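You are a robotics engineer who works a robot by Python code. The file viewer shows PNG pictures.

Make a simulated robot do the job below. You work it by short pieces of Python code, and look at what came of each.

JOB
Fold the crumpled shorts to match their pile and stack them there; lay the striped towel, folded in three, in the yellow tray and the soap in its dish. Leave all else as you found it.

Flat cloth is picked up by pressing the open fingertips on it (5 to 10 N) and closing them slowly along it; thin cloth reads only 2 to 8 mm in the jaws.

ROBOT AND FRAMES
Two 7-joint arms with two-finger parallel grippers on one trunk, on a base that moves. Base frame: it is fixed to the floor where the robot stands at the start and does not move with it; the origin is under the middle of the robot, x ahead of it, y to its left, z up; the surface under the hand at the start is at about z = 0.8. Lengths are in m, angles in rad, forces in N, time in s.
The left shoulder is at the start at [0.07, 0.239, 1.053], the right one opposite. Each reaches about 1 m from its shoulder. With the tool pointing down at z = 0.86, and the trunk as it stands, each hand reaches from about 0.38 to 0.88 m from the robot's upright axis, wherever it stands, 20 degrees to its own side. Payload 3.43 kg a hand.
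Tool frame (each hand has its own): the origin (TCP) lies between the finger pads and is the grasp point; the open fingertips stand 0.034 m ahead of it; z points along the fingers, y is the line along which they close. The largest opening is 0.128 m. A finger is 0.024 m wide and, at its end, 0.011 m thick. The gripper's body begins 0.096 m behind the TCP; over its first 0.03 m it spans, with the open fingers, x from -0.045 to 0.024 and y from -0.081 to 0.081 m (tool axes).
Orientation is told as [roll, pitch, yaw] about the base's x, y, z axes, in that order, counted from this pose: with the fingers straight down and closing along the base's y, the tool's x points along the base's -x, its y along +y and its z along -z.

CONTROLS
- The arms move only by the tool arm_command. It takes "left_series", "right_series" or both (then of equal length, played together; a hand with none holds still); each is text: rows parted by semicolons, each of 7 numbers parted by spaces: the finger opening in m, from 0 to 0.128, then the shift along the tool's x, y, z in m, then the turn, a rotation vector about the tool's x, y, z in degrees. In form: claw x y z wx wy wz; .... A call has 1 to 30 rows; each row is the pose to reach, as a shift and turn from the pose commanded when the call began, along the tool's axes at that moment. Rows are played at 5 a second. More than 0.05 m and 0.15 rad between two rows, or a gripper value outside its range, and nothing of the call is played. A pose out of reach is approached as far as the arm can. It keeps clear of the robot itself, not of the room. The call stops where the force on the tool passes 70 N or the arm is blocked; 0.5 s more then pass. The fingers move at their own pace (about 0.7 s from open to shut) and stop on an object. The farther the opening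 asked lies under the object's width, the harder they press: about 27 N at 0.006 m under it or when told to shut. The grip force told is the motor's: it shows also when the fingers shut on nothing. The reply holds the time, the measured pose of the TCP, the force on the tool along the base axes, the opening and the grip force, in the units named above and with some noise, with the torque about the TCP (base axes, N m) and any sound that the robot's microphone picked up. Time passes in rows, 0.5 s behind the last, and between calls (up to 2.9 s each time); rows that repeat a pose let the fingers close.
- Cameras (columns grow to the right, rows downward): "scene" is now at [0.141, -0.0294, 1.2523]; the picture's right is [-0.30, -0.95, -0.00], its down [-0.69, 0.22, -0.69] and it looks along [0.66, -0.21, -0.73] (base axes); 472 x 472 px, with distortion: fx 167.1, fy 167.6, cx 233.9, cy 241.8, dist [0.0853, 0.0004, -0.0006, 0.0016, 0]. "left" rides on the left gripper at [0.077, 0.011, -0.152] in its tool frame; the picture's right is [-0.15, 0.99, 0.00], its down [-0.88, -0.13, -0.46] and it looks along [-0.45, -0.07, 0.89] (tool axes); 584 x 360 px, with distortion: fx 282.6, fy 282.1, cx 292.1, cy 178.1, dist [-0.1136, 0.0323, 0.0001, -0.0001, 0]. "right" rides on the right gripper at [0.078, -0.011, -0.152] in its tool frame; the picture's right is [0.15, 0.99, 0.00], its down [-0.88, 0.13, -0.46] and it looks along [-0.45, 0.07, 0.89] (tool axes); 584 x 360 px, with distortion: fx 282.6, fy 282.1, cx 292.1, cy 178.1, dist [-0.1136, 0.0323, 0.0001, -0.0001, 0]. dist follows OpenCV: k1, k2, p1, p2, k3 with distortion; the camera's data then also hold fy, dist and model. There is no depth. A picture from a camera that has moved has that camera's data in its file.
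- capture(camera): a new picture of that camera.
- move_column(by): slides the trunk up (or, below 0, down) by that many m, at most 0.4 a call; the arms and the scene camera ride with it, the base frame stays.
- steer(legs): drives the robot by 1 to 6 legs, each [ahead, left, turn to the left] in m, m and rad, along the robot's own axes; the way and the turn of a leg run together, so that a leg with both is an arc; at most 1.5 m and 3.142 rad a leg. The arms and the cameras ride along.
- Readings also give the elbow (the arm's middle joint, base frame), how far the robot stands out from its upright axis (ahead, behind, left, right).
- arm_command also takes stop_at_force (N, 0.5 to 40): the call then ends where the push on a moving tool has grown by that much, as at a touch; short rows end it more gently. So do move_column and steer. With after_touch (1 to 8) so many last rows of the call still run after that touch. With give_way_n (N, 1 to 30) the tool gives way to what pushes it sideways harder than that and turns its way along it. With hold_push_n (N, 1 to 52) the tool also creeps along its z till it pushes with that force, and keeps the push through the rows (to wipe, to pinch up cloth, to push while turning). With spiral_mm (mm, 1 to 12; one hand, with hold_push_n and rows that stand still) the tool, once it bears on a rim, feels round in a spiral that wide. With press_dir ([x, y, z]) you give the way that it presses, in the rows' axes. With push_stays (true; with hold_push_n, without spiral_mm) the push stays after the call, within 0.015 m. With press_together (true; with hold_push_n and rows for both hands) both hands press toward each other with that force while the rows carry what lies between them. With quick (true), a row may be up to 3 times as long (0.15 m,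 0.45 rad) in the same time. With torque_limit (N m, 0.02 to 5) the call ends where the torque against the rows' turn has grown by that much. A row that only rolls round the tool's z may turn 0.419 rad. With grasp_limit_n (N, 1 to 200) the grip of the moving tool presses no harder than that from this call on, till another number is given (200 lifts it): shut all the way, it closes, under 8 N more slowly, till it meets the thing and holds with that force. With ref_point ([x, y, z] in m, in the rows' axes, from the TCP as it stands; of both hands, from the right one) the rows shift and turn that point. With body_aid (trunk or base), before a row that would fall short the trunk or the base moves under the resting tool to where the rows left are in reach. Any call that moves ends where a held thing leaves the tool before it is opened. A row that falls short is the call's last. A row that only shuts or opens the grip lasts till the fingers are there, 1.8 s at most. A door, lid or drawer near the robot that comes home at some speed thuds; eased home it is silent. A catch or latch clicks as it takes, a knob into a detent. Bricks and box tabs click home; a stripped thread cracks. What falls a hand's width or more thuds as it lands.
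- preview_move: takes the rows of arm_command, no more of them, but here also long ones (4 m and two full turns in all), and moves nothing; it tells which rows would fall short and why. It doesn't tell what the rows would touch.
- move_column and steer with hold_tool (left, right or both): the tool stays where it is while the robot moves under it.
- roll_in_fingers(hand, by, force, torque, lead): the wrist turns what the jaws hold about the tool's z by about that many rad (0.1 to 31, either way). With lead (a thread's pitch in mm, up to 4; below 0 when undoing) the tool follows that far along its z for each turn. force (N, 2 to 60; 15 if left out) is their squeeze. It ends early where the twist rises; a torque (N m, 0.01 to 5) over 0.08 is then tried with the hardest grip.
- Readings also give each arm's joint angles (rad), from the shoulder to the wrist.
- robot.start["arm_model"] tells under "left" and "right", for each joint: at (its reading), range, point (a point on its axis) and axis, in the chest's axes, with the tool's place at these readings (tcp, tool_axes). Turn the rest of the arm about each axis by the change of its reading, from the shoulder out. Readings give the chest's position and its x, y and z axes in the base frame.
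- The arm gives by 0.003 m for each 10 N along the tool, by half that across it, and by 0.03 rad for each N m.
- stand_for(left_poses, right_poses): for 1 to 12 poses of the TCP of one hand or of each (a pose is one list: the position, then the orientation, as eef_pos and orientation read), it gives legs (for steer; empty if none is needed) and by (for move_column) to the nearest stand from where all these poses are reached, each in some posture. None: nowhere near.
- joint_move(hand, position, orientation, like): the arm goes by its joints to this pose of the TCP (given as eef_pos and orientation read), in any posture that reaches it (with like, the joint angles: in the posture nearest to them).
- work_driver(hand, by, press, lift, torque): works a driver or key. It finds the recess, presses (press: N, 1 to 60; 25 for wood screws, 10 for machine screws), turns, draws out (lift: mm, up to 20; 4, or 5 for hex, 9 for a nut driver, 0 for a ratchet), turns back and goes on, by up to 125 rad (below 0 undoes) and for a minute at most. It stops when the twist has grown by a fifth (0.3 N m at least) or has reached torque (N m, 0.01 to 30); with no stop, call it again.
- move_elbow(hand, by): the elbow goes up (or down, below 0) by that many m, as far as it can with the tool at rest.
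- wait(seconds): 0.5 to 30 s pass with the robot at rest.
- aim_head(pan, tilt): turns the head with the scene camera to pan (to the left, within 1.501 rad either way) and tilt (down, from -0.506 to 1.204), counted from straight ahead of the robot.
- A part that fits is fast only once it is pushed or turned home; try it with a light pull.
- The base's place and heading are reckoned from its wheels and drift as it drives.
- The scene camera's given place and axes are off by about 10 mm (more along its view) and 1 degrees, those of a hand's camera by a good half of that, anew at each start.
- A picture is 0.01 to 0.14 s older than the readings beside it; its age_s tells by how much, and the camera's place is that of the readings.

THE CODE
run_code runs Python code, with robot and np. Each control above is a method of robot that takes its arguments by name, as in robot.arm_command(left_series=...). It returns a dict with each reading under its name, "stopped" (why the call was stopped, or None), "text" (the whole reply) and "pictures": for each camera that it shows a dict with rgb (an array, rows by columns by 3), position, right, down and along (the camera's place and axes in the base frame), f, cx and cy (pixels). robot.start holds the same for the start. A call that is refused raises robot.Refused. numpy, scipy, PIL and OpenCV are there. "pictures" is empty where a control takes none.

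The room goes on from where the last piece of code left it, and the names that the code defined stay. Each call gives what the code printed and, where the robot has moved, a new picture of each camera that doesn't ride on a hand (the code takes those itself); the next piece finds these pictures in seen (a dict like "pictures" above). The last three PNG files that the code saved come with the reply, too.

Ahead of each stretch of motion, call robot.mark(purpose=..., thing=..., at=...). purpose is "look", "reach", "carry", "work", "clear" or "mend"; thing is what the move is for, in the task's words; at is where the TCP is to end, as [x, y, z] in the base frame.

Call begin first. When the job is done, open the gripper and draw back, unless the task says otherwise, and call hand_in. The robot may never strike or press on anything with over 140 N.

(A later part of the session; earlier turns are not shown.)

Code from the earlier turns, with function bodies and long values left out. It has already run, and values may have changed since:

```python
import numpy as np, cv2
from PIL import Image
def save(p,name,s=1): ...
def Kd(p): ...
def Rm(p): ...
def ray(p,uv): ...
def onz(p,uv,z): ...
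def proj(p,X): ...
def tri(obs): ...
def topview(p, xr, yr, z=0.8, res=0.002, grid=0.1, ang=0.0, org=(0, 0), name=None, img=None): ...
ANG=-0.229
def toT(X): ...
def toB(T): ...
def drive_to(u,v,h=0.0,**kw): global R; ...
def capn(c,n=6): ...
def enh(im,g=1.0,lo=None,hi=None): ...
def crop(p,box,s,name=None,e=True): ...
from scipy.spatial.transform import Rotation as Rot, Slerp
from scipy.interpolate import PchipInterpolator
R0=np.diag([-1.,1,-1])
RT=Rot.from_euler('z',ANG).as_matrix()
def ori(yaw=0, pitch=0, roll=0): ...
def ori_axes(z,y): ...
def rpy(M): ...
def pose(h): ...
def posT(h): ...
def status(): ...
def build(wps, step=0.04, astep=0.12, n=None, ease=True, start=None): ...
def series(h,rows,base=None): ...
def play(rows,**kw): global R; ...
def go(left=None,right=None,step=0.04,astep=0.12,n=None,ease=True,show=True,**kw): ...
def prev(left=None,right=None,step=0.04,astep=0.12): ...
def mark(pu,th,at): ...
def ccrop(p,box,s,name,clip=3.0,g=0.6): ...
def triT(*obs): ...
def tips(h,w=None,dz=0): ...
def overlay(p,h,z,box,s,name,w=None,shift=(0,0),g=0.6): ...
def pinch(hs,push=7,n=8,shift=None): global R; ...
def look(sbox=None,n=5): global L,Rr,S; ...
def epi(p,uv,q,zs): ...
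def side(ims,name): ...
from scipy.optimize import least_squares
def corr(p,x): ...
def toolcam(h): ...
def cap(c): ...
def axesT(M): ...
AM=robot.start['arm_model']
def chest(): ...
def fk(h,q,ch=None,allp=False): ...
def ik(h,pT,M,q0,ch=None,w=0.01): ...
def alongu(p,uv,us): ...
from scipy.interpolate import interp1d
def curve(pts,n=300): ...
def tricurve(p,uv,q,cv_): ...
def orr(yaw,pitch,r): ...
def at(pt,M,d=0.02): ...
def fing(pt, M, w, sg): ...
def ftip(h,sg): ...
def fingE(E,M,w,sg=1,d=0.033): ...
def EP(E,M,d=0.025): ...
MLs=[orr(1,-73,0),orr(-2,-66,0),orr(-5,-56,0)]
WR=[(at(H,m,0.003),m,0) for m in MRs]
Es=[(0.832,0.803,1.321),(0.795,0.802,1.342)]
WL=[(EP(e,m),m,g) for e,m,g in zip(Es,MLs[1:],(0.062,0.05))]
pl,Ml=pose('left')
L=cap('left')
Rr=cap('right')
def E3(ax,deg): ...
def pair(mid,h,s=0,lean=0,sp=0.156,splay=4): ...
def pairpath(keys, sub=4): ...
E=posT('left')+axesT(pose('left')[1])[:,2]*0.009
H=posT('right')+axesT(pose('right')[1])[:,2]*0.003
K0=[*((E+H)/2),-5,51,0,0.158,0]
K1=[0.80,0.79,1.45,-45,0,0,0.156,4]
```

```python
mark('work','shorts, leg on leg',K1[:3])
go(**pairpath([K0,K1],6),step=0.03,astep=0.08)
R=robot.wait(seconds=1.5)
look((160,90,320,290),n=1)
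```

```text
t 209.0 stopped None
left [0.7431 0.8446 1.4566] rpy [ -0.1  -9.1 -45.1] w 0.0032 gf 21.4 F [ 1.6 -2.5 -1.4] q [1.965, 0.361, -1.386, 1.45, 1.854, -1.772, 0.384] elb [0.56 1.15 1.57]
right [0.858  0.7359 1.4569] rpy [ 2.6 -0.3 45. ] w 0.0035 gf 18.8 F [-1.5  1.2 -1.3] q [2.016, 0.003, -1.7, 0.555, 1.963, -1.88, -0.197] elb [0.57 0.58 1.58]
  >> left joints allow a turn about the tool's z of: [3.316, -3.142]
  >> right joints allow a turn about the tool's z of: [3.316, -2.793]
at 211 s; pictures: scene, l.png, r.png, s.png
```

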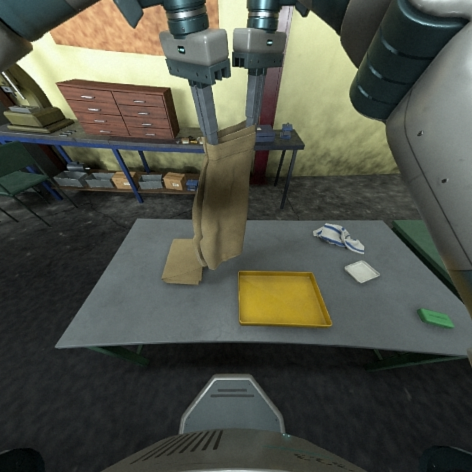

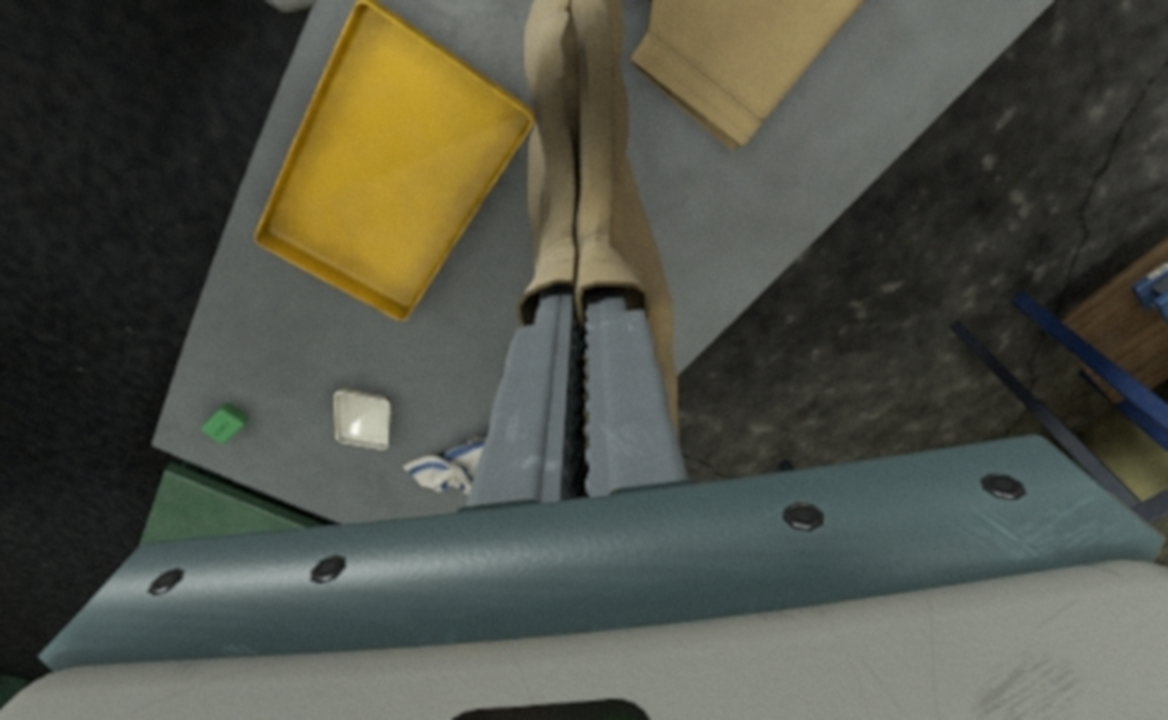

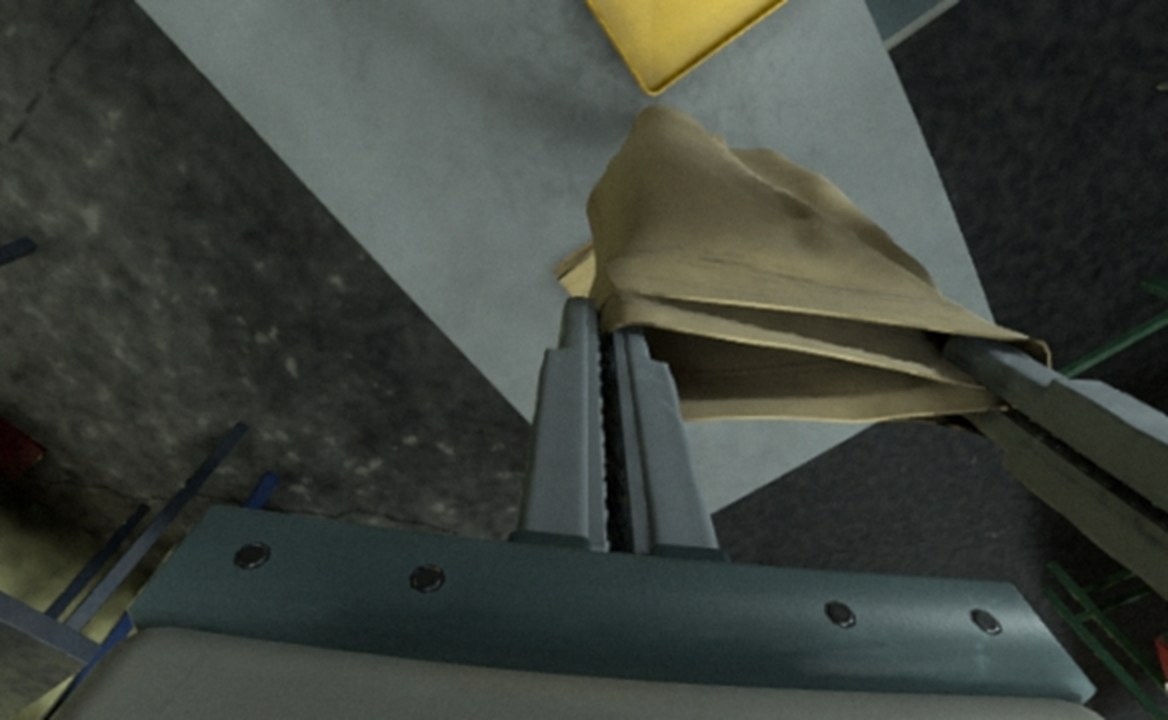

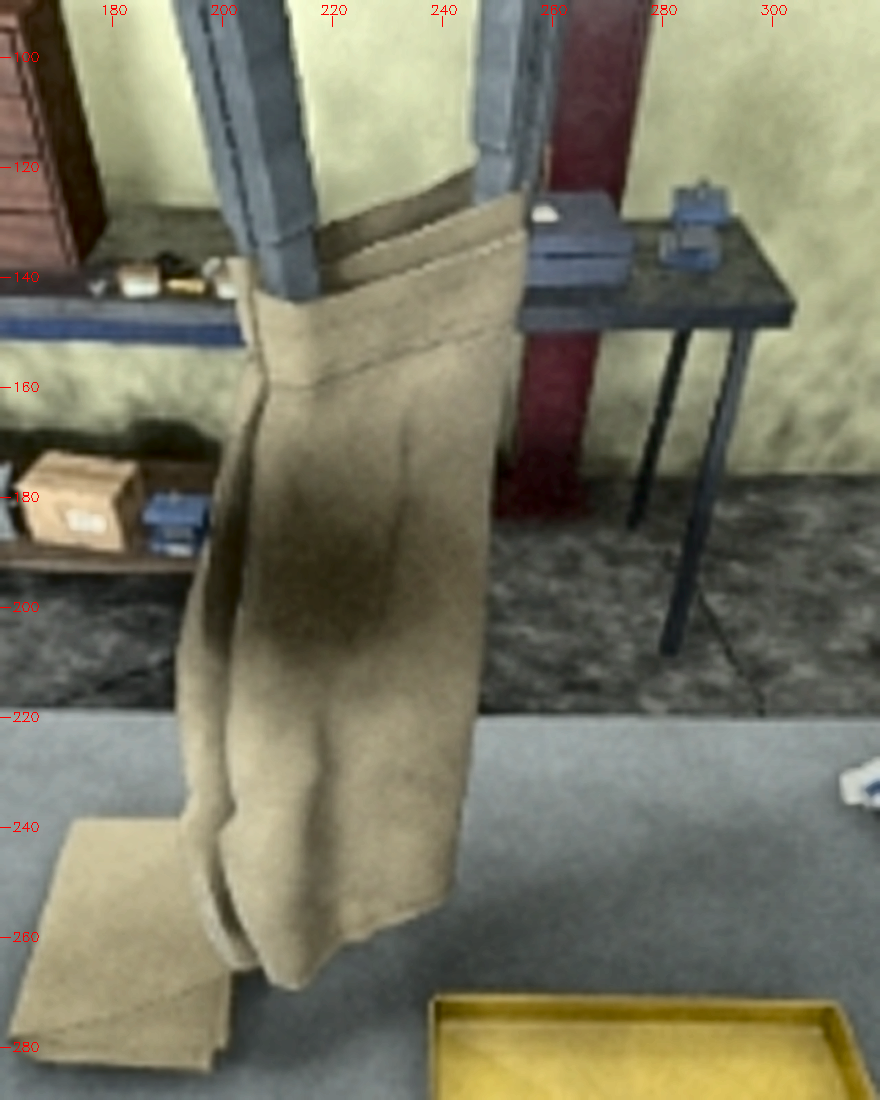

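```python
def planeview(p,o,ex,ey,xr,yr,res=0.001,grid=0.05,name=None):
    xs=np.arange(xr[0],xr[1],res); ys=np.arange(yr[0],yr[1],res); Xg,Yg=np.meshgrid(xs,ys)
    X=toB(np.array(o)+Xg[...,None]*np.array(ex)+Yg[...,None]*np.array(ey))
    uv=proj(p,X.reshape(-1,3)).reshape(Xg.shape+(2,)).astype(np.float32)
    im=np.ascontiguousarray(cv2.remap(p['rgb'],uv[...,0],uv[...,1],cv2.INTER_CUBIC)); ov=im.copy()
    for x in np.arange(np.ceil(xr[0]/grid)*grid,xr[1],grid):
        q=int((x-xr[0])/res); cv2.line(ov,(q,0),(q,im.shape[0]),(0,255,255),1); cv2.putText(im,'%.2f'%x,(q+2,12),0,0.4,(255,0,0),1)
    for y in np.arange(np.ceil(yr[0]/grid)*grid,yr[1],grid):
        q=int((y-yr[0])/res); cv2.line(ov,(0,q),(im.shape[1],q),(0,255,255),1); cv2.putText(im,'%.2f'%y,(2,q-2),0,0.4,(255,0,0),1)
    im=cv2.addWeighted(ov,0.3,im,0.7,0)
    if name: Image.fromarray(im).save(name)
S=capn('scene',8)
d=np.array([.7071,-.7071,0]); planeview(S,[0.80-0.014,0.79-0.014,1.452],d,[0,0,-1],(-0.3,0.25),(-0.08,0.7),0.0008,name='t0.png')
topview(S,(0.35,1.25),(0.3,1.6),z=0.805,res=0.0012,ang=ANG,name='t1.png')
```

```text
at 211 s; pictures: t0.png, t1.png
```

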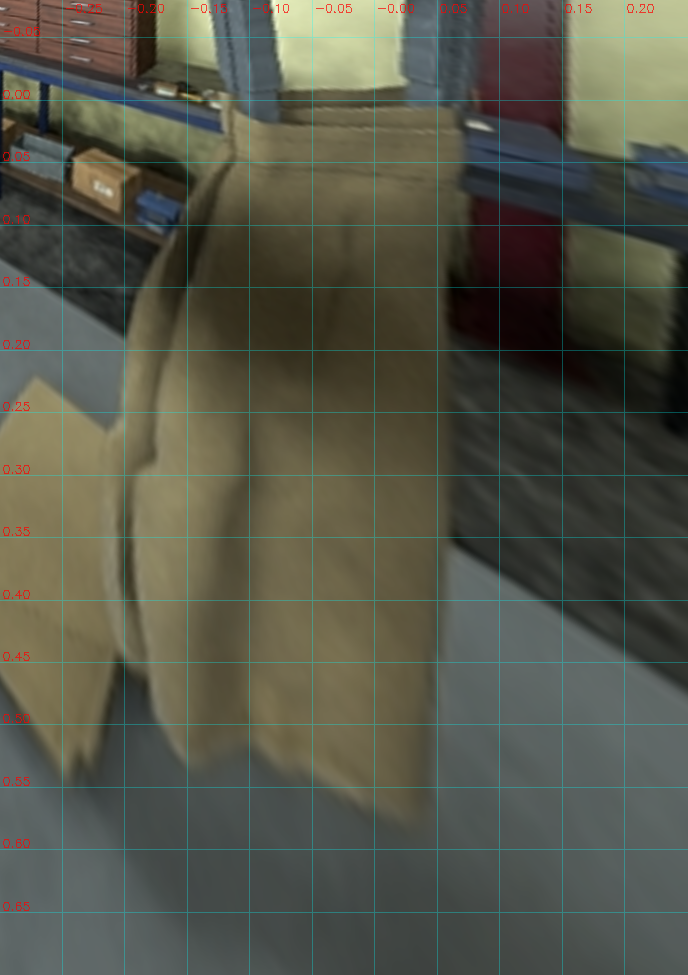

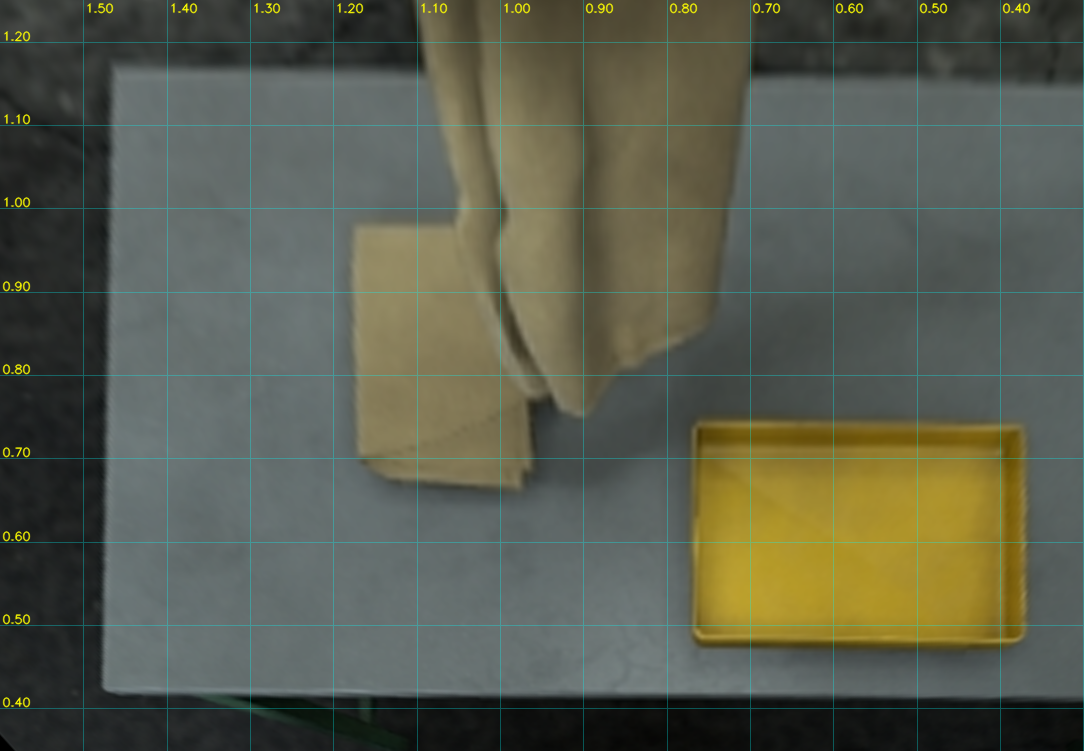

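```python
def chest_at(u,v,hdeg,z):
    Rz=RT@E3('z',hdeg); return np.r_[toB([u,v]),z]+Rz@np.array([0.003,-0.003,0]),Rz
def segd(a,b,c,d):
    t=np.linspace(0,1,12)[:,None]; P_=a+(b-a)*t; Q=c+(d-c)*t
    return np.linalg.norm(P_[:,None]-Q[None],axis=2).min()
def check(st,keys,q0=None,verbose=False):
    ch=chest_at(*st); q={h:np.array(R[h+'_joint angles']) for h in ('left','right')} if q0 is None else dict(q0); out=[]
    for k in keys:
        a,b=pair(k[:3],*k[3:]); e=[];pts={}
        for h,(p,M,g) in (('left',a),('right',b)):
            q[h],e1,e2=ik(h,p,M,q[h],ch); e.append(e1+e2*0.1); pts[h]=fk(h,q[h],ch,True)[2]
        cl=segd(pts['left'][3],pts['left'][5],pts['right'][3],pts['right'][5])
        out.append((max(e),cl,q['left'][3],q['right'][3]))
        if verbose: print(np.round(k[:6],2),np.round(e,3),round(cl,2),q['left'].round(2),q['right'].round(2))
    return np.array(out),q
KA=[[0.905,0.80,1.37,3,0,0,.156,4],[0.90,0.93,1.27,3,0,0,.156,4],[0.895,1.07,1.24,3,0,0,.156,4],[0.89,1.19,1.10,3,0,10,.156,4]]
KB=[[0.89,1.19,1.10,3,0,10,.156,4],[0.895,1.08,1.08,3,0,25,.156,4],[0.90,0.97,1.0,3,0,42,.156,4],[0.905,0.90,0.88,3,0,55,.156,4]]
for hd in (25,35,45):
  for vb in (0.72,0.80,0.88):
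    o,q=check((0.20,vb,hd,1.40),KA); o2,_=check((0.20,vb,hd,1.2),KB,q)
    print(hd,vb,'A err',o[:,0].round(3),'cl',o[:,1].min().round(2),'B err',o2[:,0].round(3),'cl',o2[:,1].round(2))
```

```text
25 0.72 A err [0.    0.    0.041 0.078] cl 0.13 B err [0.08  0.007 0.047 0.051] cl [0.14 0.11 0.06 0.07]
25 0.8 A err [0.    0.    0.007 0.039] cl 0.12 B err [0.044 0.021 0.066 0.061] cl [0.13 0.08 0.04 0.08]
25 0.88 A err [0.032 0.    0.    0.005] cl 0.12 B err [0.011 0.046 0.08  0.096] cl [0.12 0.07 0.03 0.1 ]
35 0.72 A err [0.005 0.    0.012 0.047] cl 0.13 B err [0.051 0.02  0.074 0.075] cl [0.14 0.1  0.05 0.1 ]
35 0.8 A err [0.04  0.    0.    0.009] cl 0.13 B err [0.015 0.049 0.092 0.1  ] cl [0.13 0.08 0.07 0.14]
35 0.88 A err [0.082 0.01  0.    0.   ] cl 0.17 B err [0.    0.    0.079 0.147] cl [0.16 0.17 0.27 0.33]
45 0.72 A err [0.054 0.    0.    0.017] cl 0.14 B err [0.023 0.047 0.099 0.105] cl [0.14 0.09 0.11 0.18]
45 0.8 A err [0.091 0.027 0.    0.   ] cl 0.17 B err [0.    0.009 0.088 0.147] cl [0.16 0.2  0.29 0.36]
45 0.88 A err [0.135 0.063 0.001 0.   ] cl 0.18 B err [0.    0.04  0.131 0.19 ] cl [0.18 0.24 0.34 0.41]
at 211 s; pictures: none, as the robot has not moved
```

```python
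def ik2(k,ch,q0,cmin=0.14):
    a,b=pair(k[:3],*k[3:]); lo,hi=np.array(AM['left']['range']).T; lo=np.r_[lo,lo]+0.05; hi=np.r_[hi,hi]-0.05; lo[3]=lo[10]=0.25
    x0=np.clip(np.r_[q0['left'],q0['right']],lo+0.01,hi-0.01)
    def f(x):
        r=[];pts=[]
        for h,(p,M,g),q in (('left',a,x[:7]),('right',b,x[7:])):
            pp,N,pt=fk(h,q,ch,True); pts.append(pt); r+= [(pp-toB(p))*10,Rot.from_matrix(N.T@M).as_rotvec()*2]
        cl=segd(pts[0][3],pts[0][5],pts[1][3],pts[1][5]); f.cl=cl
        return np.r_[np.concatenate(r),max(0,cmin-cl)*5,(x-x0)*0.01]
    s=least_squares(f,x0,bounds=(lo,hi),max_nfev=40); r=f(s.x)
    return {'left':s.x[:7],'right':s.x[7:]},(np.linalg.norm(r[:3])/10+np.linalg.norm(r[3:6])/20),(np.linalg.norm(r[6:9])/10+np.linalg.norm(r[9:12])/20),f.cl
qn={h:np.array(R[h+'_joint angles']) for h in ('left','right')}
import time; t0=time.time()
for hd in (20,35):
  for vb in (0.5,0.62,0.74):
    ch=chest_at(0.21,vb,hd,1.2); q=qn; s=''
    for k in KB:
        q,e1,e2,cl=ik2(k,ch,q); s+=' | %.3f %.3f %.2f'%(e1,e2,cl)
    print(hd,vb,s,q['left'].round(2),q['right'].round(2))
print(time.time()-t0)
```

```text
20 0.5  | 0.000 0.230 0.27 | 0.000 0.125 0.15 | 0.005 0.042 0.13 | 0.006 0.019 0.12 [ 1.45  0.17 -1.9   1.41  0.83 -1.91  0.89] [ 1.37 -0.08 -1.89  0.31  2.81 -0.84 -1.41]
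20 0.62  | 0.000 0.146 0.18 | 0.002 0.060 0.14 | 0.001 0.001 0.14 | 0.000 0.000 0.14 [ 1.47 -0.09 -1.96  1.28  1.   -1.96  1.01] [ 1.35  0.26 -1.68  0.77  2.52 -0.81 -1.31]
20 0.74  | 0.000 0.081 0.14 | 0.003 0.010 0.13 | 0.000 0.000 0.15 | 0.002 0.000 0.14 [ 1.47 -0.35 -2.01  1.07  1.13 -1.96  1.04] [ 1.26  0.54 -1.48  1.05  2.3  -0.85 -1.23]
35 0.5  | 0.006 0.168 0.19 | 0.000 0.075 0.14 | 0.000 0.000 0.14 | 0.000 0.000 0.15 [ 1.52 -0.25 -2.09  1.06  0.99 -1.68  0.79] [ 1.16  0.39 -1.12  0.83  1.89 -0.86 -1.  ]
35 0.62  | 0.000 0.097 0.15 | 0.001 0.015 0.14 | 0.000 0.000 0.17 | 0.010 0.000 0.17 [ 1.28 -0.35 -1.72  1.04  0.58 -1.96  0.68] [ 1.09  0.69 -1.17  1.17  1.97 -0.81 -0.96]
35 0.74  | 0.000 0.037 0.14 | 0.000 0.000 0.17 | 0.007 0.000 0.18 | 0.069 0.000 0.25 [ 1.24 -0.35 -1.66  1.28  0.55 -1.96  0.77] [ 1.1   0.96 -1.32  1.35  2.21 -0.76 -1.12]
2.269538402557373
at 211 s; pictures: none, as the robot has not moved
```

```python
def ev(st,keys,q=None):
    ch=chest_at(*st); q=q or qn; s=''
    for k in keys:
        q,e1,e2,cl=ik2(k,ch,q); s+=' | %.3f %.3f %.2f'%(e1,e2,cl)
    print(st,s,q['left'].round(2),q['right'].round(2)); return q
KA=[[0.905,0.85,1.37,3,0,0,.156,4],[0.90,0.97,1.27,3,0,0,.156,4],[0.895,1.09,1.21,3,0,5,.156,4],[0.89,1.19,1.12,3,0,15,.156,4]]
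for st in [(0.21,0.86,30,1.40),(0.21,0.84,30,1.40),(0.21,0.82,35,1.40),(0.23,0.84,30,1.40)]: q=ev(st,KA)
KB=[[0.89,0.97,1.0,3,0,15,.156,4],[0.90,0.93,0.95,3,0,35,.156,4],[0.905,0.90,0.875,3,0,52,.156,4]]
for st in [(0.21,0.62,30,1.28),(0.21,0.58,30,1.28),(0.21,0.62,30,1.22),(0.23,0.6,30,1.28)]: ev(st,KB,q)
```

```text
(0.21, 0.86, 30, 1.4)  | 0.023 0.000 0.19 | 0.000 0.000 0.17 | 0.000 0.000 0.17 | 0.000 0.000 0.16 [ 1.75  0.06 -1.99  1.41  1.52 -1.3   0.86] [ 1.51  0.17 -1.61  0.67  1.77 -1.31 -0.64]
(0.21, 0.84, 30, 1.4)  | 0.013 0.000 0.18 | 0.000 0.000 0.17 | 0.000 0.000 0.17 | 0.000 0.000 0.15 [ 1.74  0.1  -1.97  1.4   1.5  -1.31  0.83] [ 1.52  0.08 -1.66  0.51  1.84 -1.31 -0.71]
(0.21, 0.82, 35, 1.4)  | 0.028 0.000 0.21 | 0.000 0.000 0.18 | 0.000 0.000 0.17 | 0.000 0.000 0.16 [ 1.74  0.   -1.99  1.29  1.55 -1.27  0.73] [ 1.53  0.21 -1.67  0.63  1.83 -1.29 -0.63]
(0.23, 0.84, 30, 1.4)  | 0.004 0.000 0.17 | 0.000 0.000 0.18 | 0.000 0.000 0.18 | 0.000 0.000 0.17 [ 1.75  0.13 -1.98  1.49  1.49 -1.31  0.88] [ 1.53  0.15 -1.67  0.7   1.82 -1.28 -0.59]
(0.21, 0.62, 30, 1.28)  | 0.000 0.000 0.15 | 0.000 0.000 0.16 | 0.000 0.000 0.15 [ 1.32 -0.35 -2.06  0.93  0.93 -1.74  0.89] [ 1.08  0.47 -1.27  0.89  2.05 -0.82 -1.17]
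(0.21, 0.58, 30, 1.28)  | 0.002 0.010 0.14 | 0.000 0.000 0.16 | 0.000 0.000 0.14 [ 1.45 -0.35 -2.31  0.98  1.19 -1.57  0.96] [ 1.11  0.37 -1.26  0.75  2.05 -0.84 -1.2 ]
(0.21, 0.62, 30, 1.22)  | 0.000 0.000 0.15 | 0.000 0.000 0.17 | 0.000 0.000 0.15 [ 1.5  -0.35 -2.14  1.06  1.14 -1.73  0.94] [ 1.16  0.54 -1.31  1.02  2.02 -0.83 -1.02]
(0.23, 0.6, 30, 1.28)  | 0.000 0.000 0.16 | 0.000 0.000 0.17 | 0.000 0.000 0.16 [ 1.47 -0.35 -2.3   1.08  1.19 -1.61  1.03] [ 1.08  0.47 -1.29  0.95  2.01 -0.77 -1.09]
at 211 s; pictures: none, as the robot has not moved
```

```python
mark('carry','halved shorts to their pile',[0.905,0.85,1.37])
drive_to(0.215,0.83,np.radians(28),hold_tool='both'); status()
R=robot.aim_head(pan=-0.2,tilt=0.85)
look(n=1)
```

```text
base [0.2197 0.8278] 0.505 None
t 215.3 stopped None
left [0.7432 0.8569 1.456 ] rpy [  0.2  -8.7 -43.8] w 0.0032 gf 21.7 F [ 1.9 -3.  -1.1] q [2.023, -0.187, -1.306, 1.316, 1.911, -1.691, 0.332] elb [0.54 1.16 1.59]
right [0.8594 0.7501 1.4554] rpy [ 2.4 -0.3 46.6] w 0.0035 gf 18.3 F [-2.   2.2 -0.1] q [2.297, 0.991, -1.785, 1.714, 2.058, -1.88, 0.463] elb [0.74 0.45 1.57]
at 217 s; pictures: scene, l.png, r.png, s.png
```

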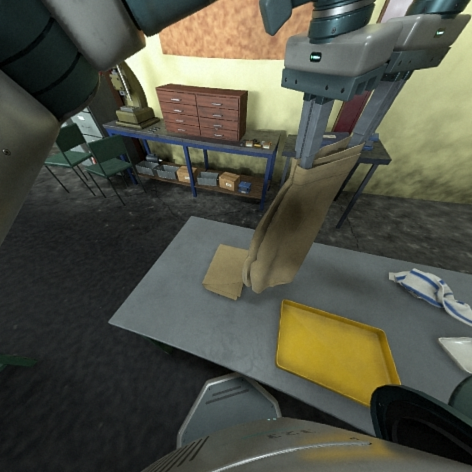

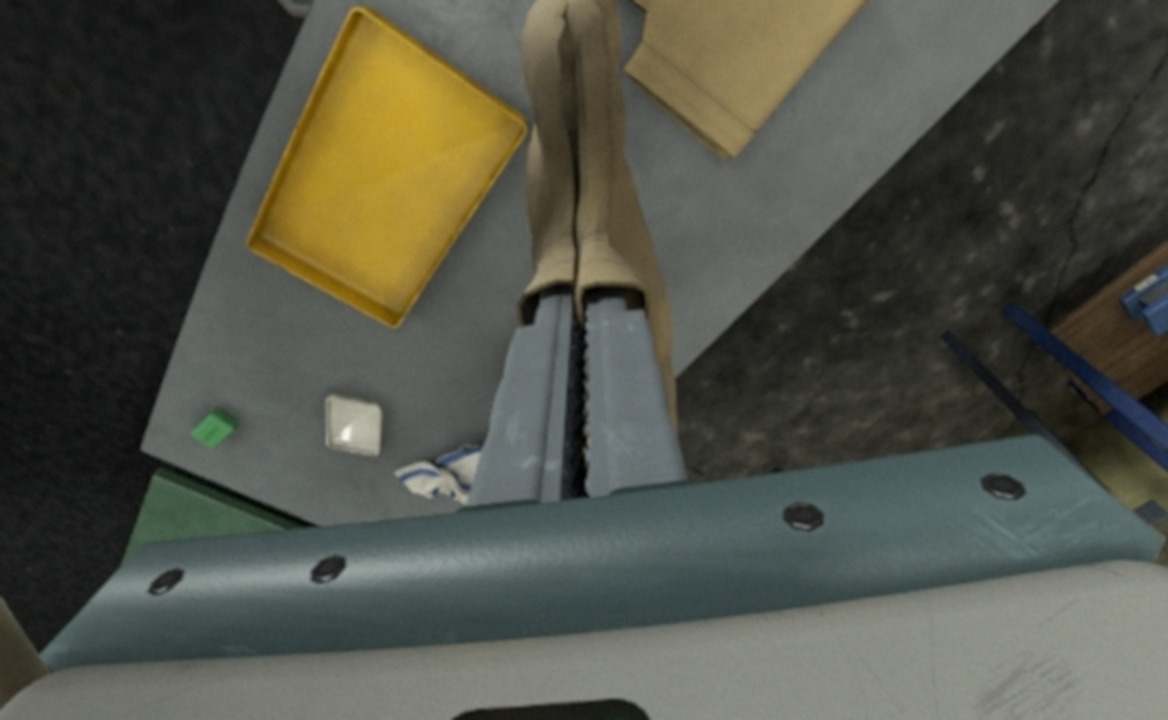

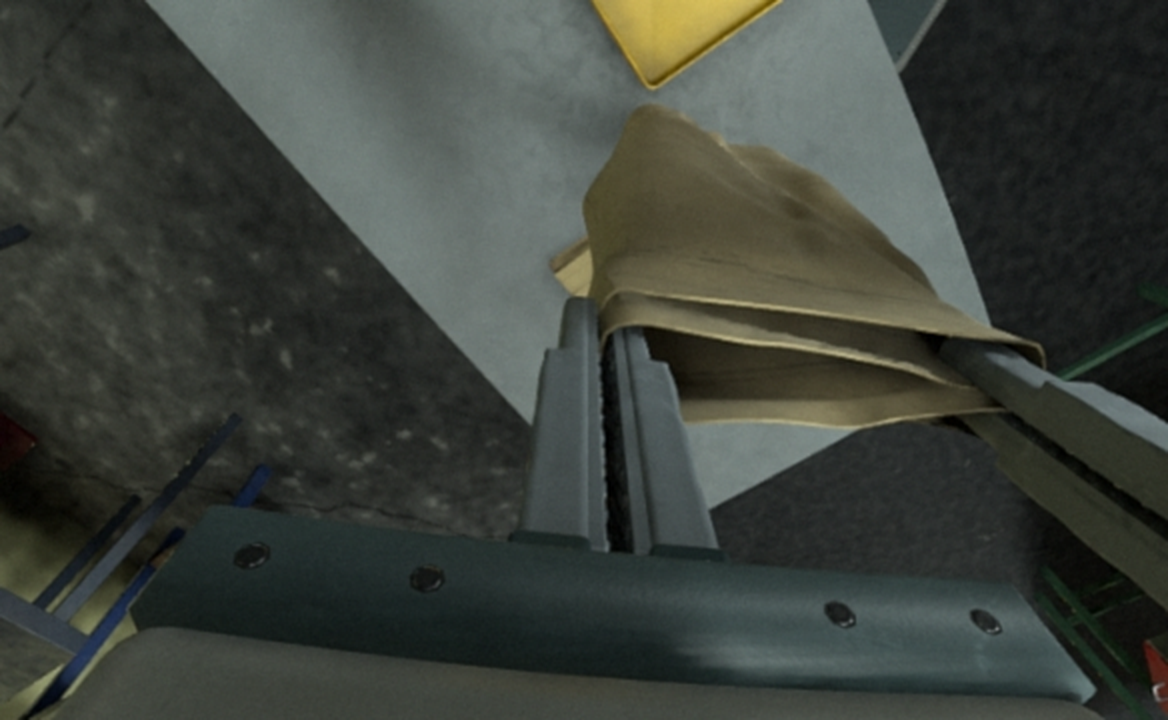

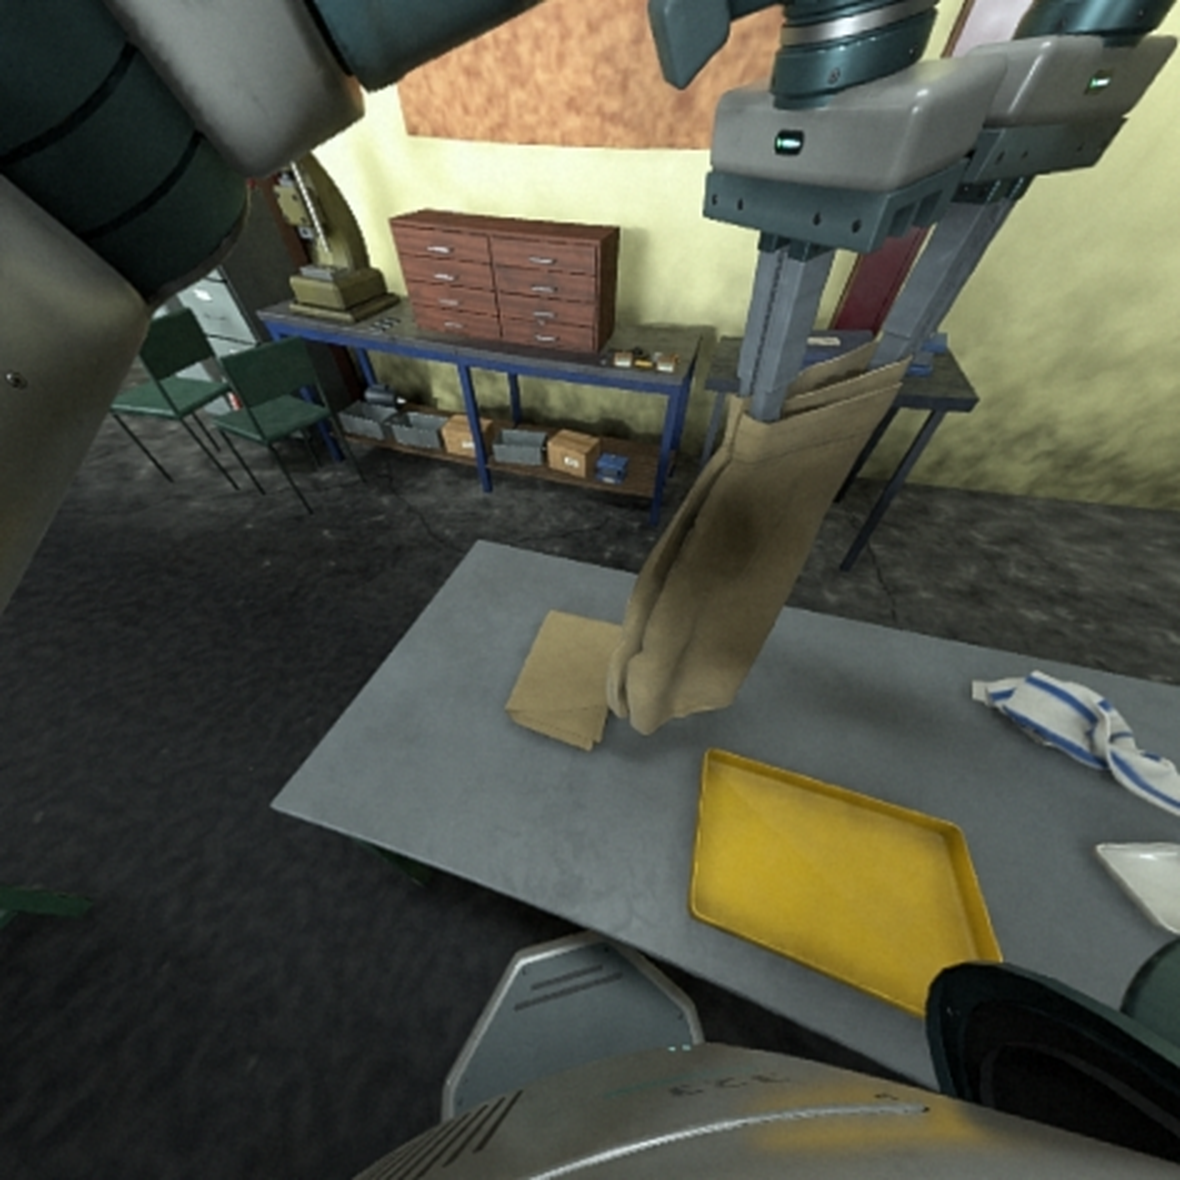

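```python
def curK():
    E=posT('left')+axesT(pose('left')[1])[:,2]*0.009; H=posT('right')+axesT(pose('right')[1])[:,2]*0.003; d=H-E
    return (E+H)/2,np.degrees(np.arctan2(d[1],d[0])),np.linalg.norm(d)
print(curK())
print('pile corners',toT(onz(L,[(627/2,68/2),(731/2,157/2)],0.828)),'tray',toT(onz(L,[(528/2,126/2)],0.848)))
m,h,sp=curK(); K0=[*m,h,0,0,0.156,4]
K1=[0.905,0.85,1.385,3,0,0,.156,4]
prev(**pairpath([K0,K1],6),step=0.03,astep=0.06)
KA=[[0.90,0.97,1.27,3,0,0,.156,4],[0.895,1.09,1.21,3,0,5,.156,4],[0.89,1.19,1.12,3,0,15,.156,4]]
prev(**pairpath([K0,K1]+KA,3),step=0.03,astep=0.08)
```

```text
(array([0.8015, 0.8025, 1.4501]), np.float64(-42.39645054315573), np.float64(0.15626860606213477))
pile corners [[0.808  0.8853 0.828 ]
 [0.9929 0.8863 0.828 ]] tray [[0.7491 0.7562 0.848 ]]
rows 15 every row is in reach
rows 26 every row is in reach
at 217 s; pictures: scene
```

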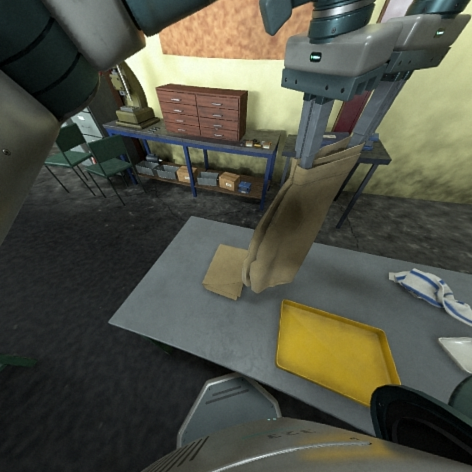

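```python
mark('carry','halved shorts to their pile',K1[:3])
go(**pairpath([K0,K1],6),step=0.02,astep=0.055)
R=robot.wait(seconds=1)
look((180,130,360,330),n=1)
```

```text
t 221.0 stopped None
left [0.8264 0.8461 1.394 ] rpy [ 0.2 -8.8  2.9] w 0.0032 gf 21.1 F [ 1.8 -0.4 -1.4] q [2.011, -0.349, -1.496, 1.031, 1.836, -1.621, 0.956] elb [0.56 1.09 1.57]
right [0.9823 0.8536 1.387 ] rpy [ 2.8  0.  92.9] w 0.0032 gf 17.7 F [-1.3  0.3 -0.8] q [2.004, 0.703, -1.73, 1.237, 1.88, -1.819, -0.565] elb [0.79 0.59 1.54]
  >> left joints allow a turn about the tool's z of: [3.84, -2.094]
  >> right joints allow a turn about the tool's z of: [3.84, -2.443]
at 222 s; pictures: scene, l.png, r.png, s.png
```

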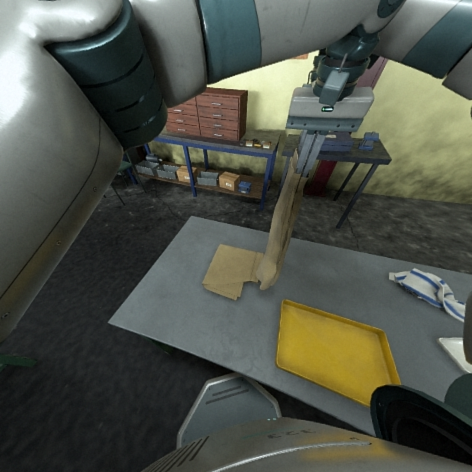

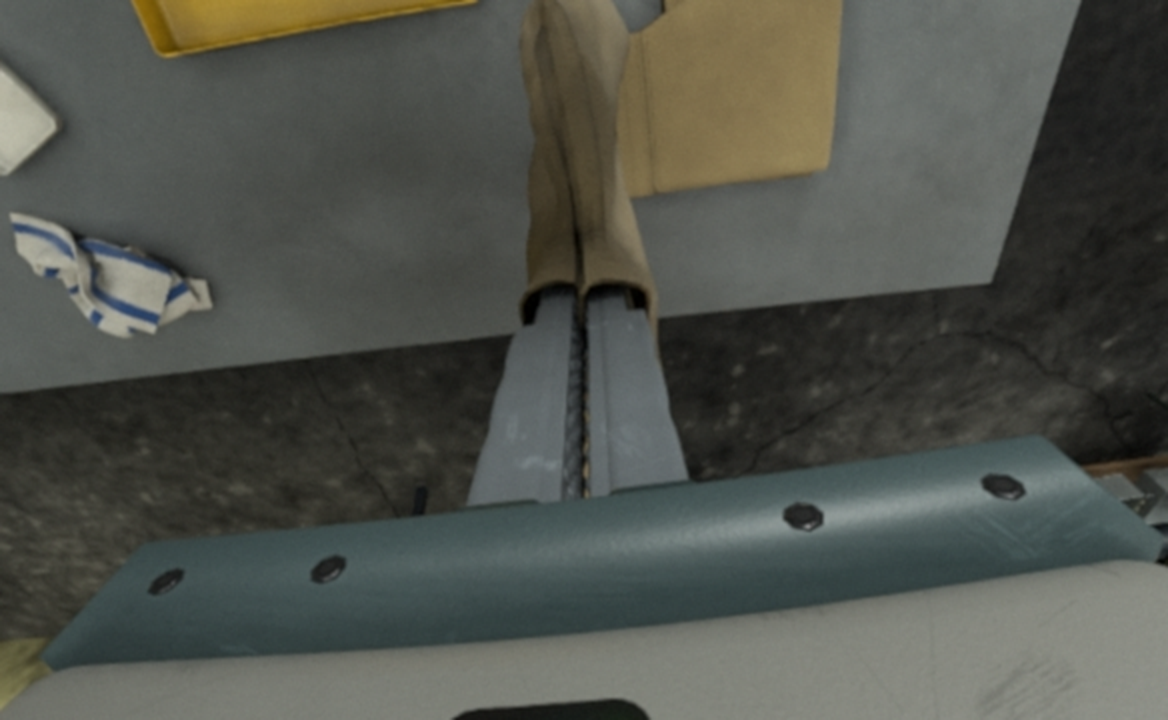

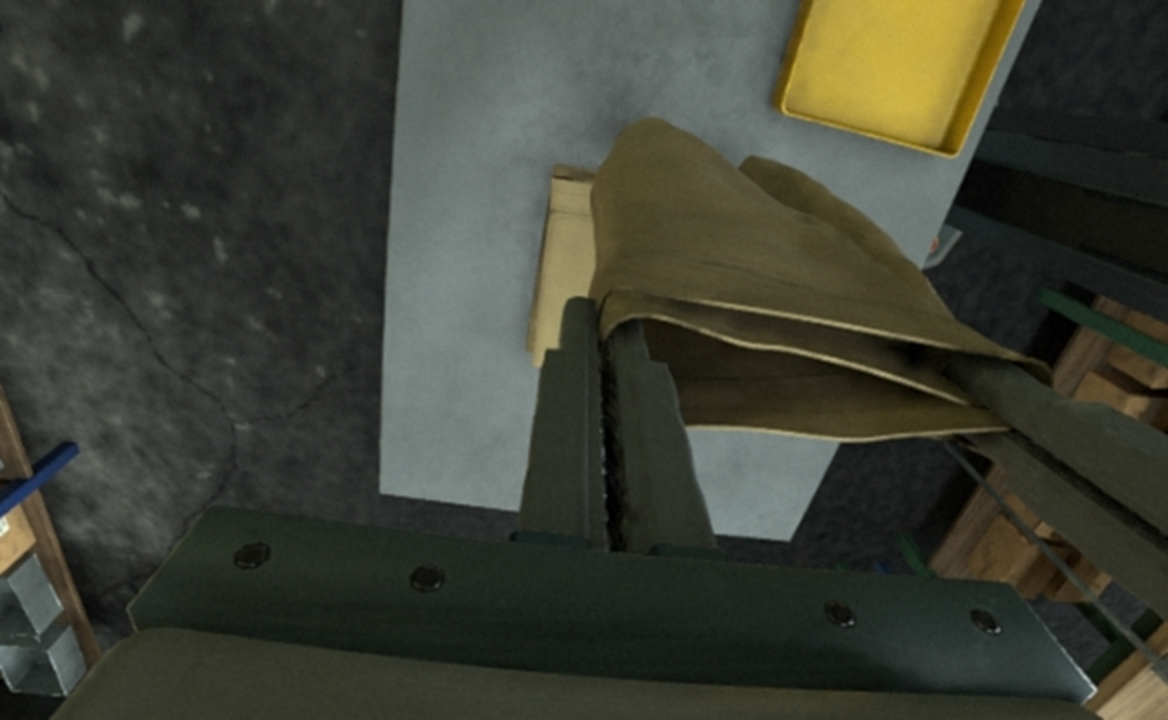

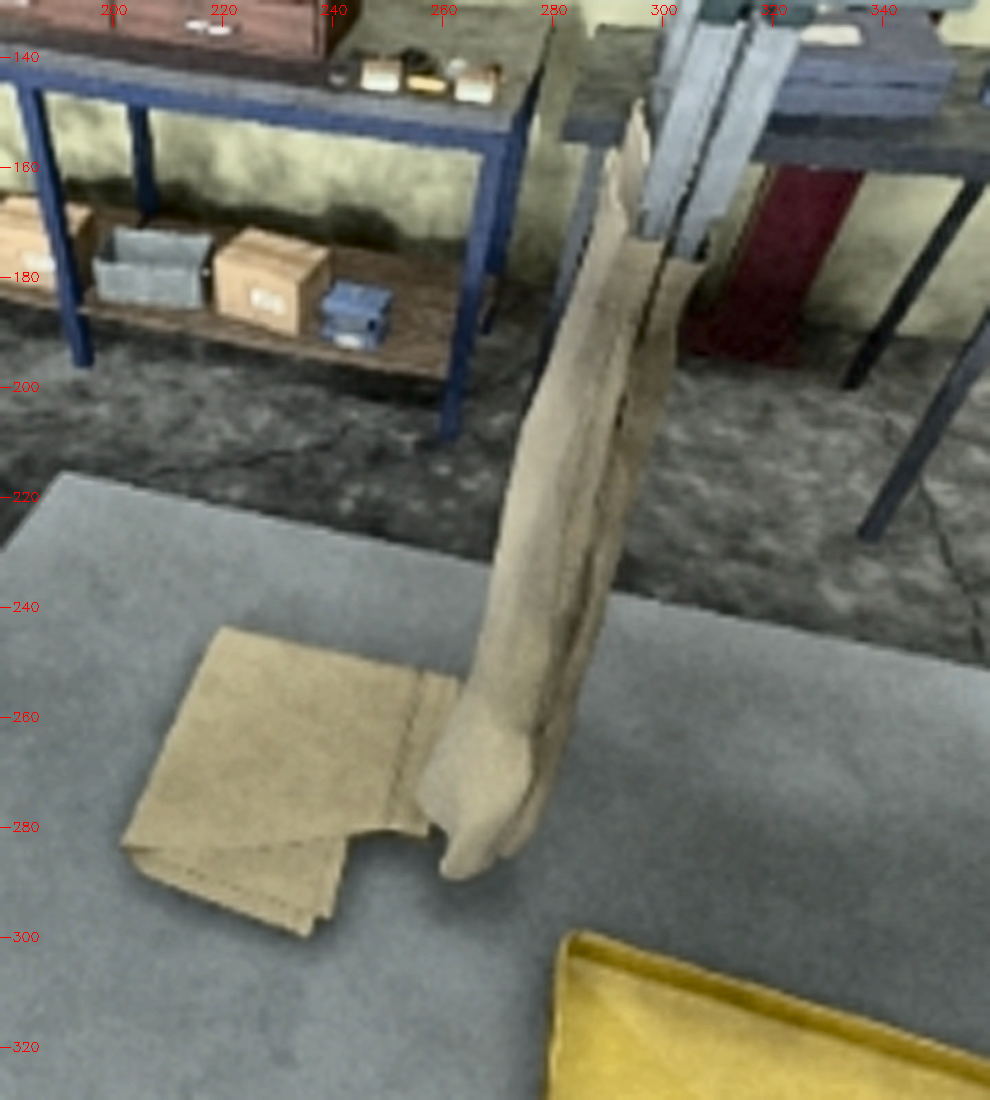

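```python
m,h,sp=curK(); K0=[*m,h,0,0,0.156,4]
KA=[[0.905,0.875,1.35,3,0,0,.156,4],[0.903,0.94,1.29,3,0,0,.156,4],[0.90,1.04,1.21,3,0,3,.156,4]]
mark('carry','halved shorts to their pile',KA[-1][:3])
go(**pairpath([K0]+KA,3),step=0.02,astep=0.06)
look((170,170,330,330),n=3)
topview(L,(0.65,1.1),(0.75,1.25),z=0.835,res=0.0006,grid=0.05,ang=ANG,name='l.png')
```

```text
t 225.6 stopped None
left [0.8202 1.0358 1.2185] rpy [ 2.7 -9.3  2.5] w 0.0032 gf 20.7 F [ 1.9 -0.5 -0.7] q [1.766, 0.033, -1.705, 1.456, 1.614, -1.41, 0.96] elb [0.54 1.26 1.48]
right [0.9771 1.0448 1.2136] rpy [ 3.1 -2.8 93.1] w 0.0032 gf 17.7 F [-1.7  0.3 -0.8] q [1.728, 0.374, -1.77, 1.016, 1.838, -1.508, -0.499] elb [0.81 0.74 1.46]
  >> left joints allow a turn about the tool's z of: [3.84, -2.094]
  >> right joints allow a turn about the tool's z of: [3.665, -2.443]
at 226 s; pictures: scene, r.png, s.png, l.png
```

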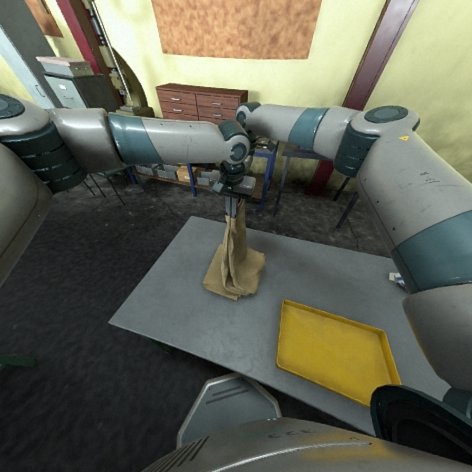

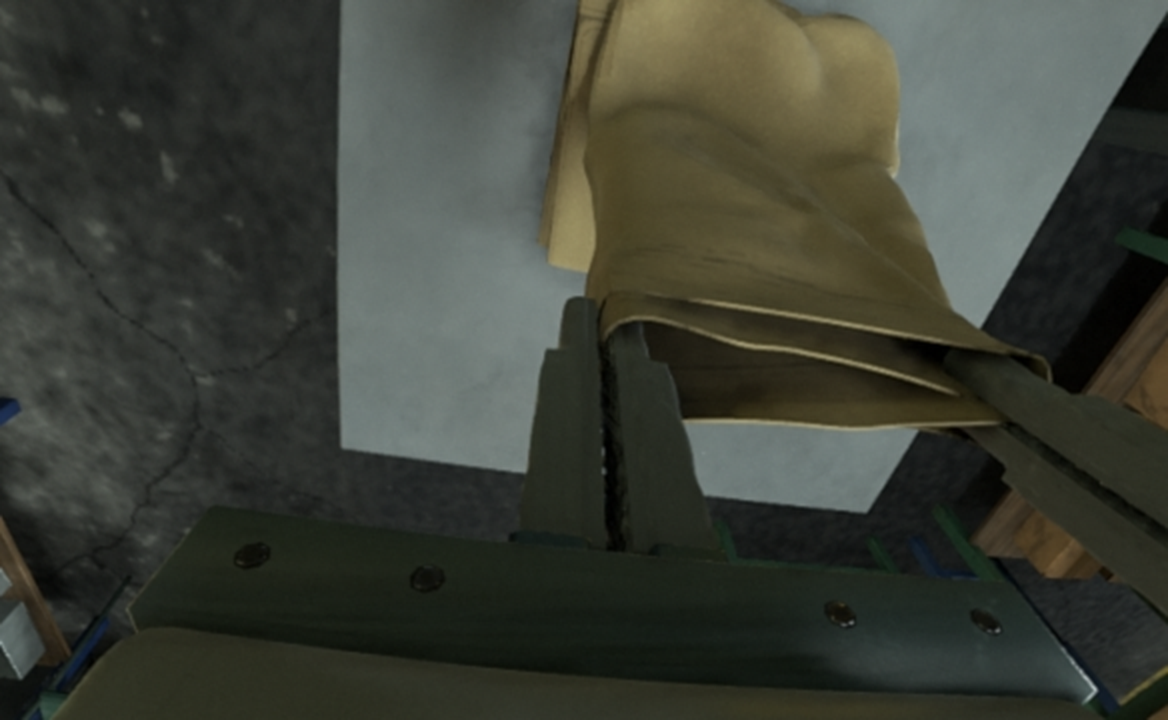

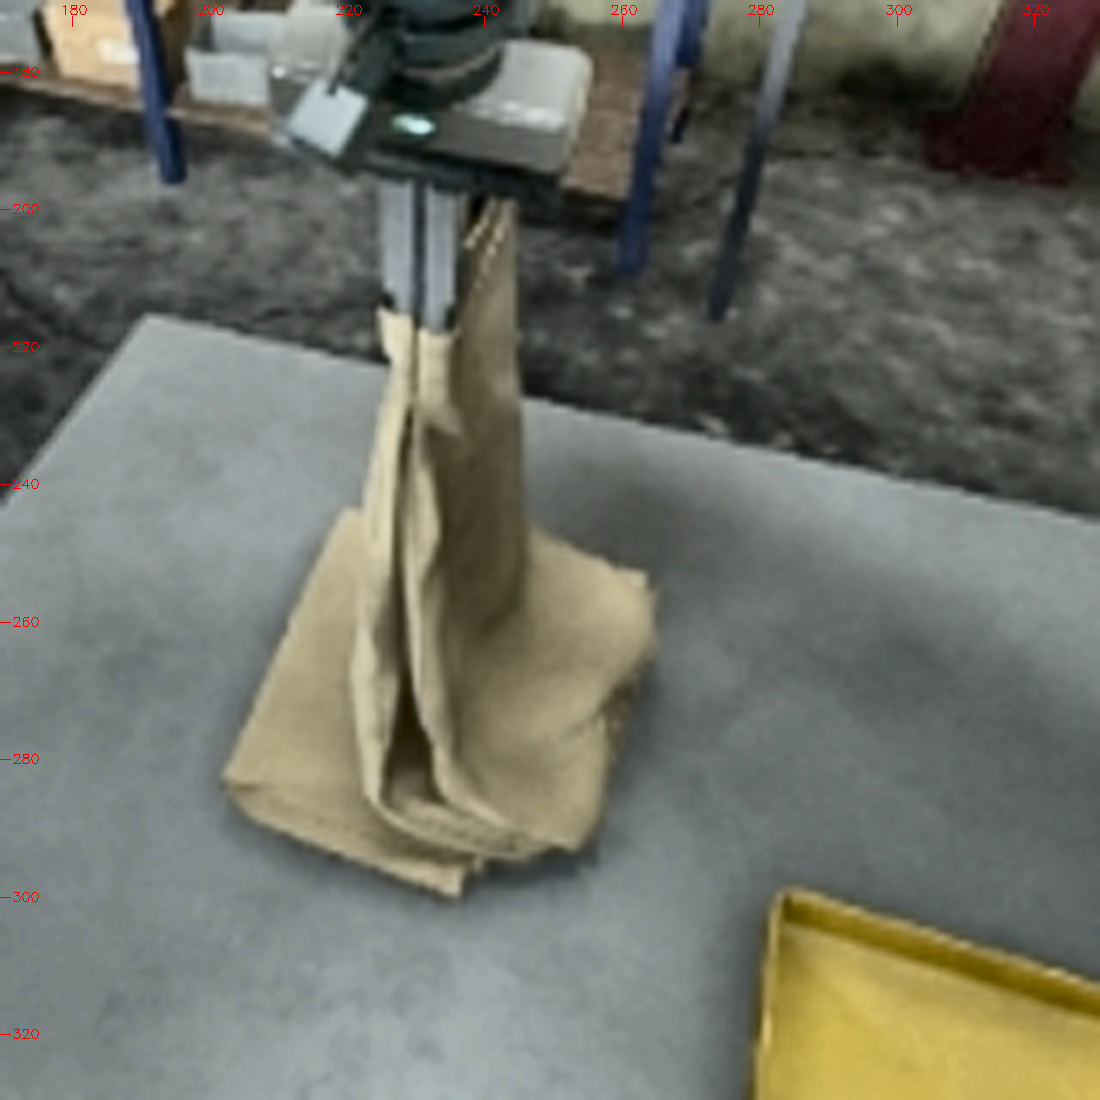

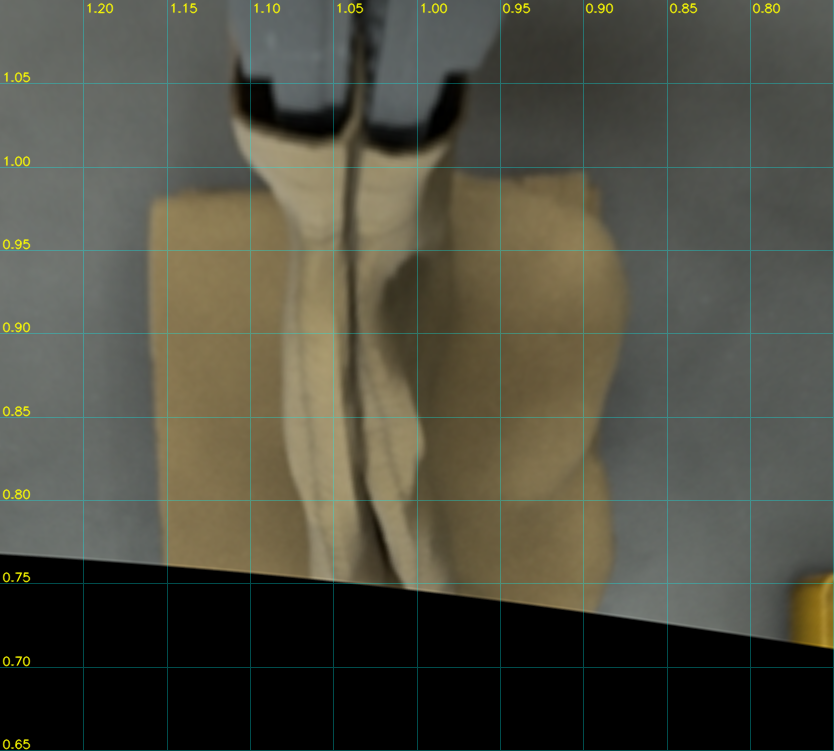

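```python
status()
print(curK())
look()
```

```text
t 225.6 stopped None
left [0.8202 1.0358 1.2185] rpy [ 2.7 -9.3  2.5] w 0.0032 gf 20.7 F [ 1.9 -0.5 -0.7] q [1.766, 0.033, -1.705, 1.456, 1.614, -1.41, 0.96] elb [0.54 1.26 1.48]
right [0.9771 1.0448 1.2136] rpy [ 3.1 -2.8 93.1] w 0.0032 gf 17.7 F [-1.7  0.3 -0.8] q [1.728, 0.374, -1.77, 1.016, 1.838, -1.508, -0.499] elb [0.81 0.74 1.46]
  >> left joints allow a turn about the tool's z of: [3.84, -2.094]
  >> right joints allow a turn about the tool's z of: [3.665, -2.443]
(array([0.8993, 1.0406, 1.2101]), np.float64(3.174456924358502), np.float64(0.1556047562968074))
at 226 s; pictures: l.png, r.png, s.png
```

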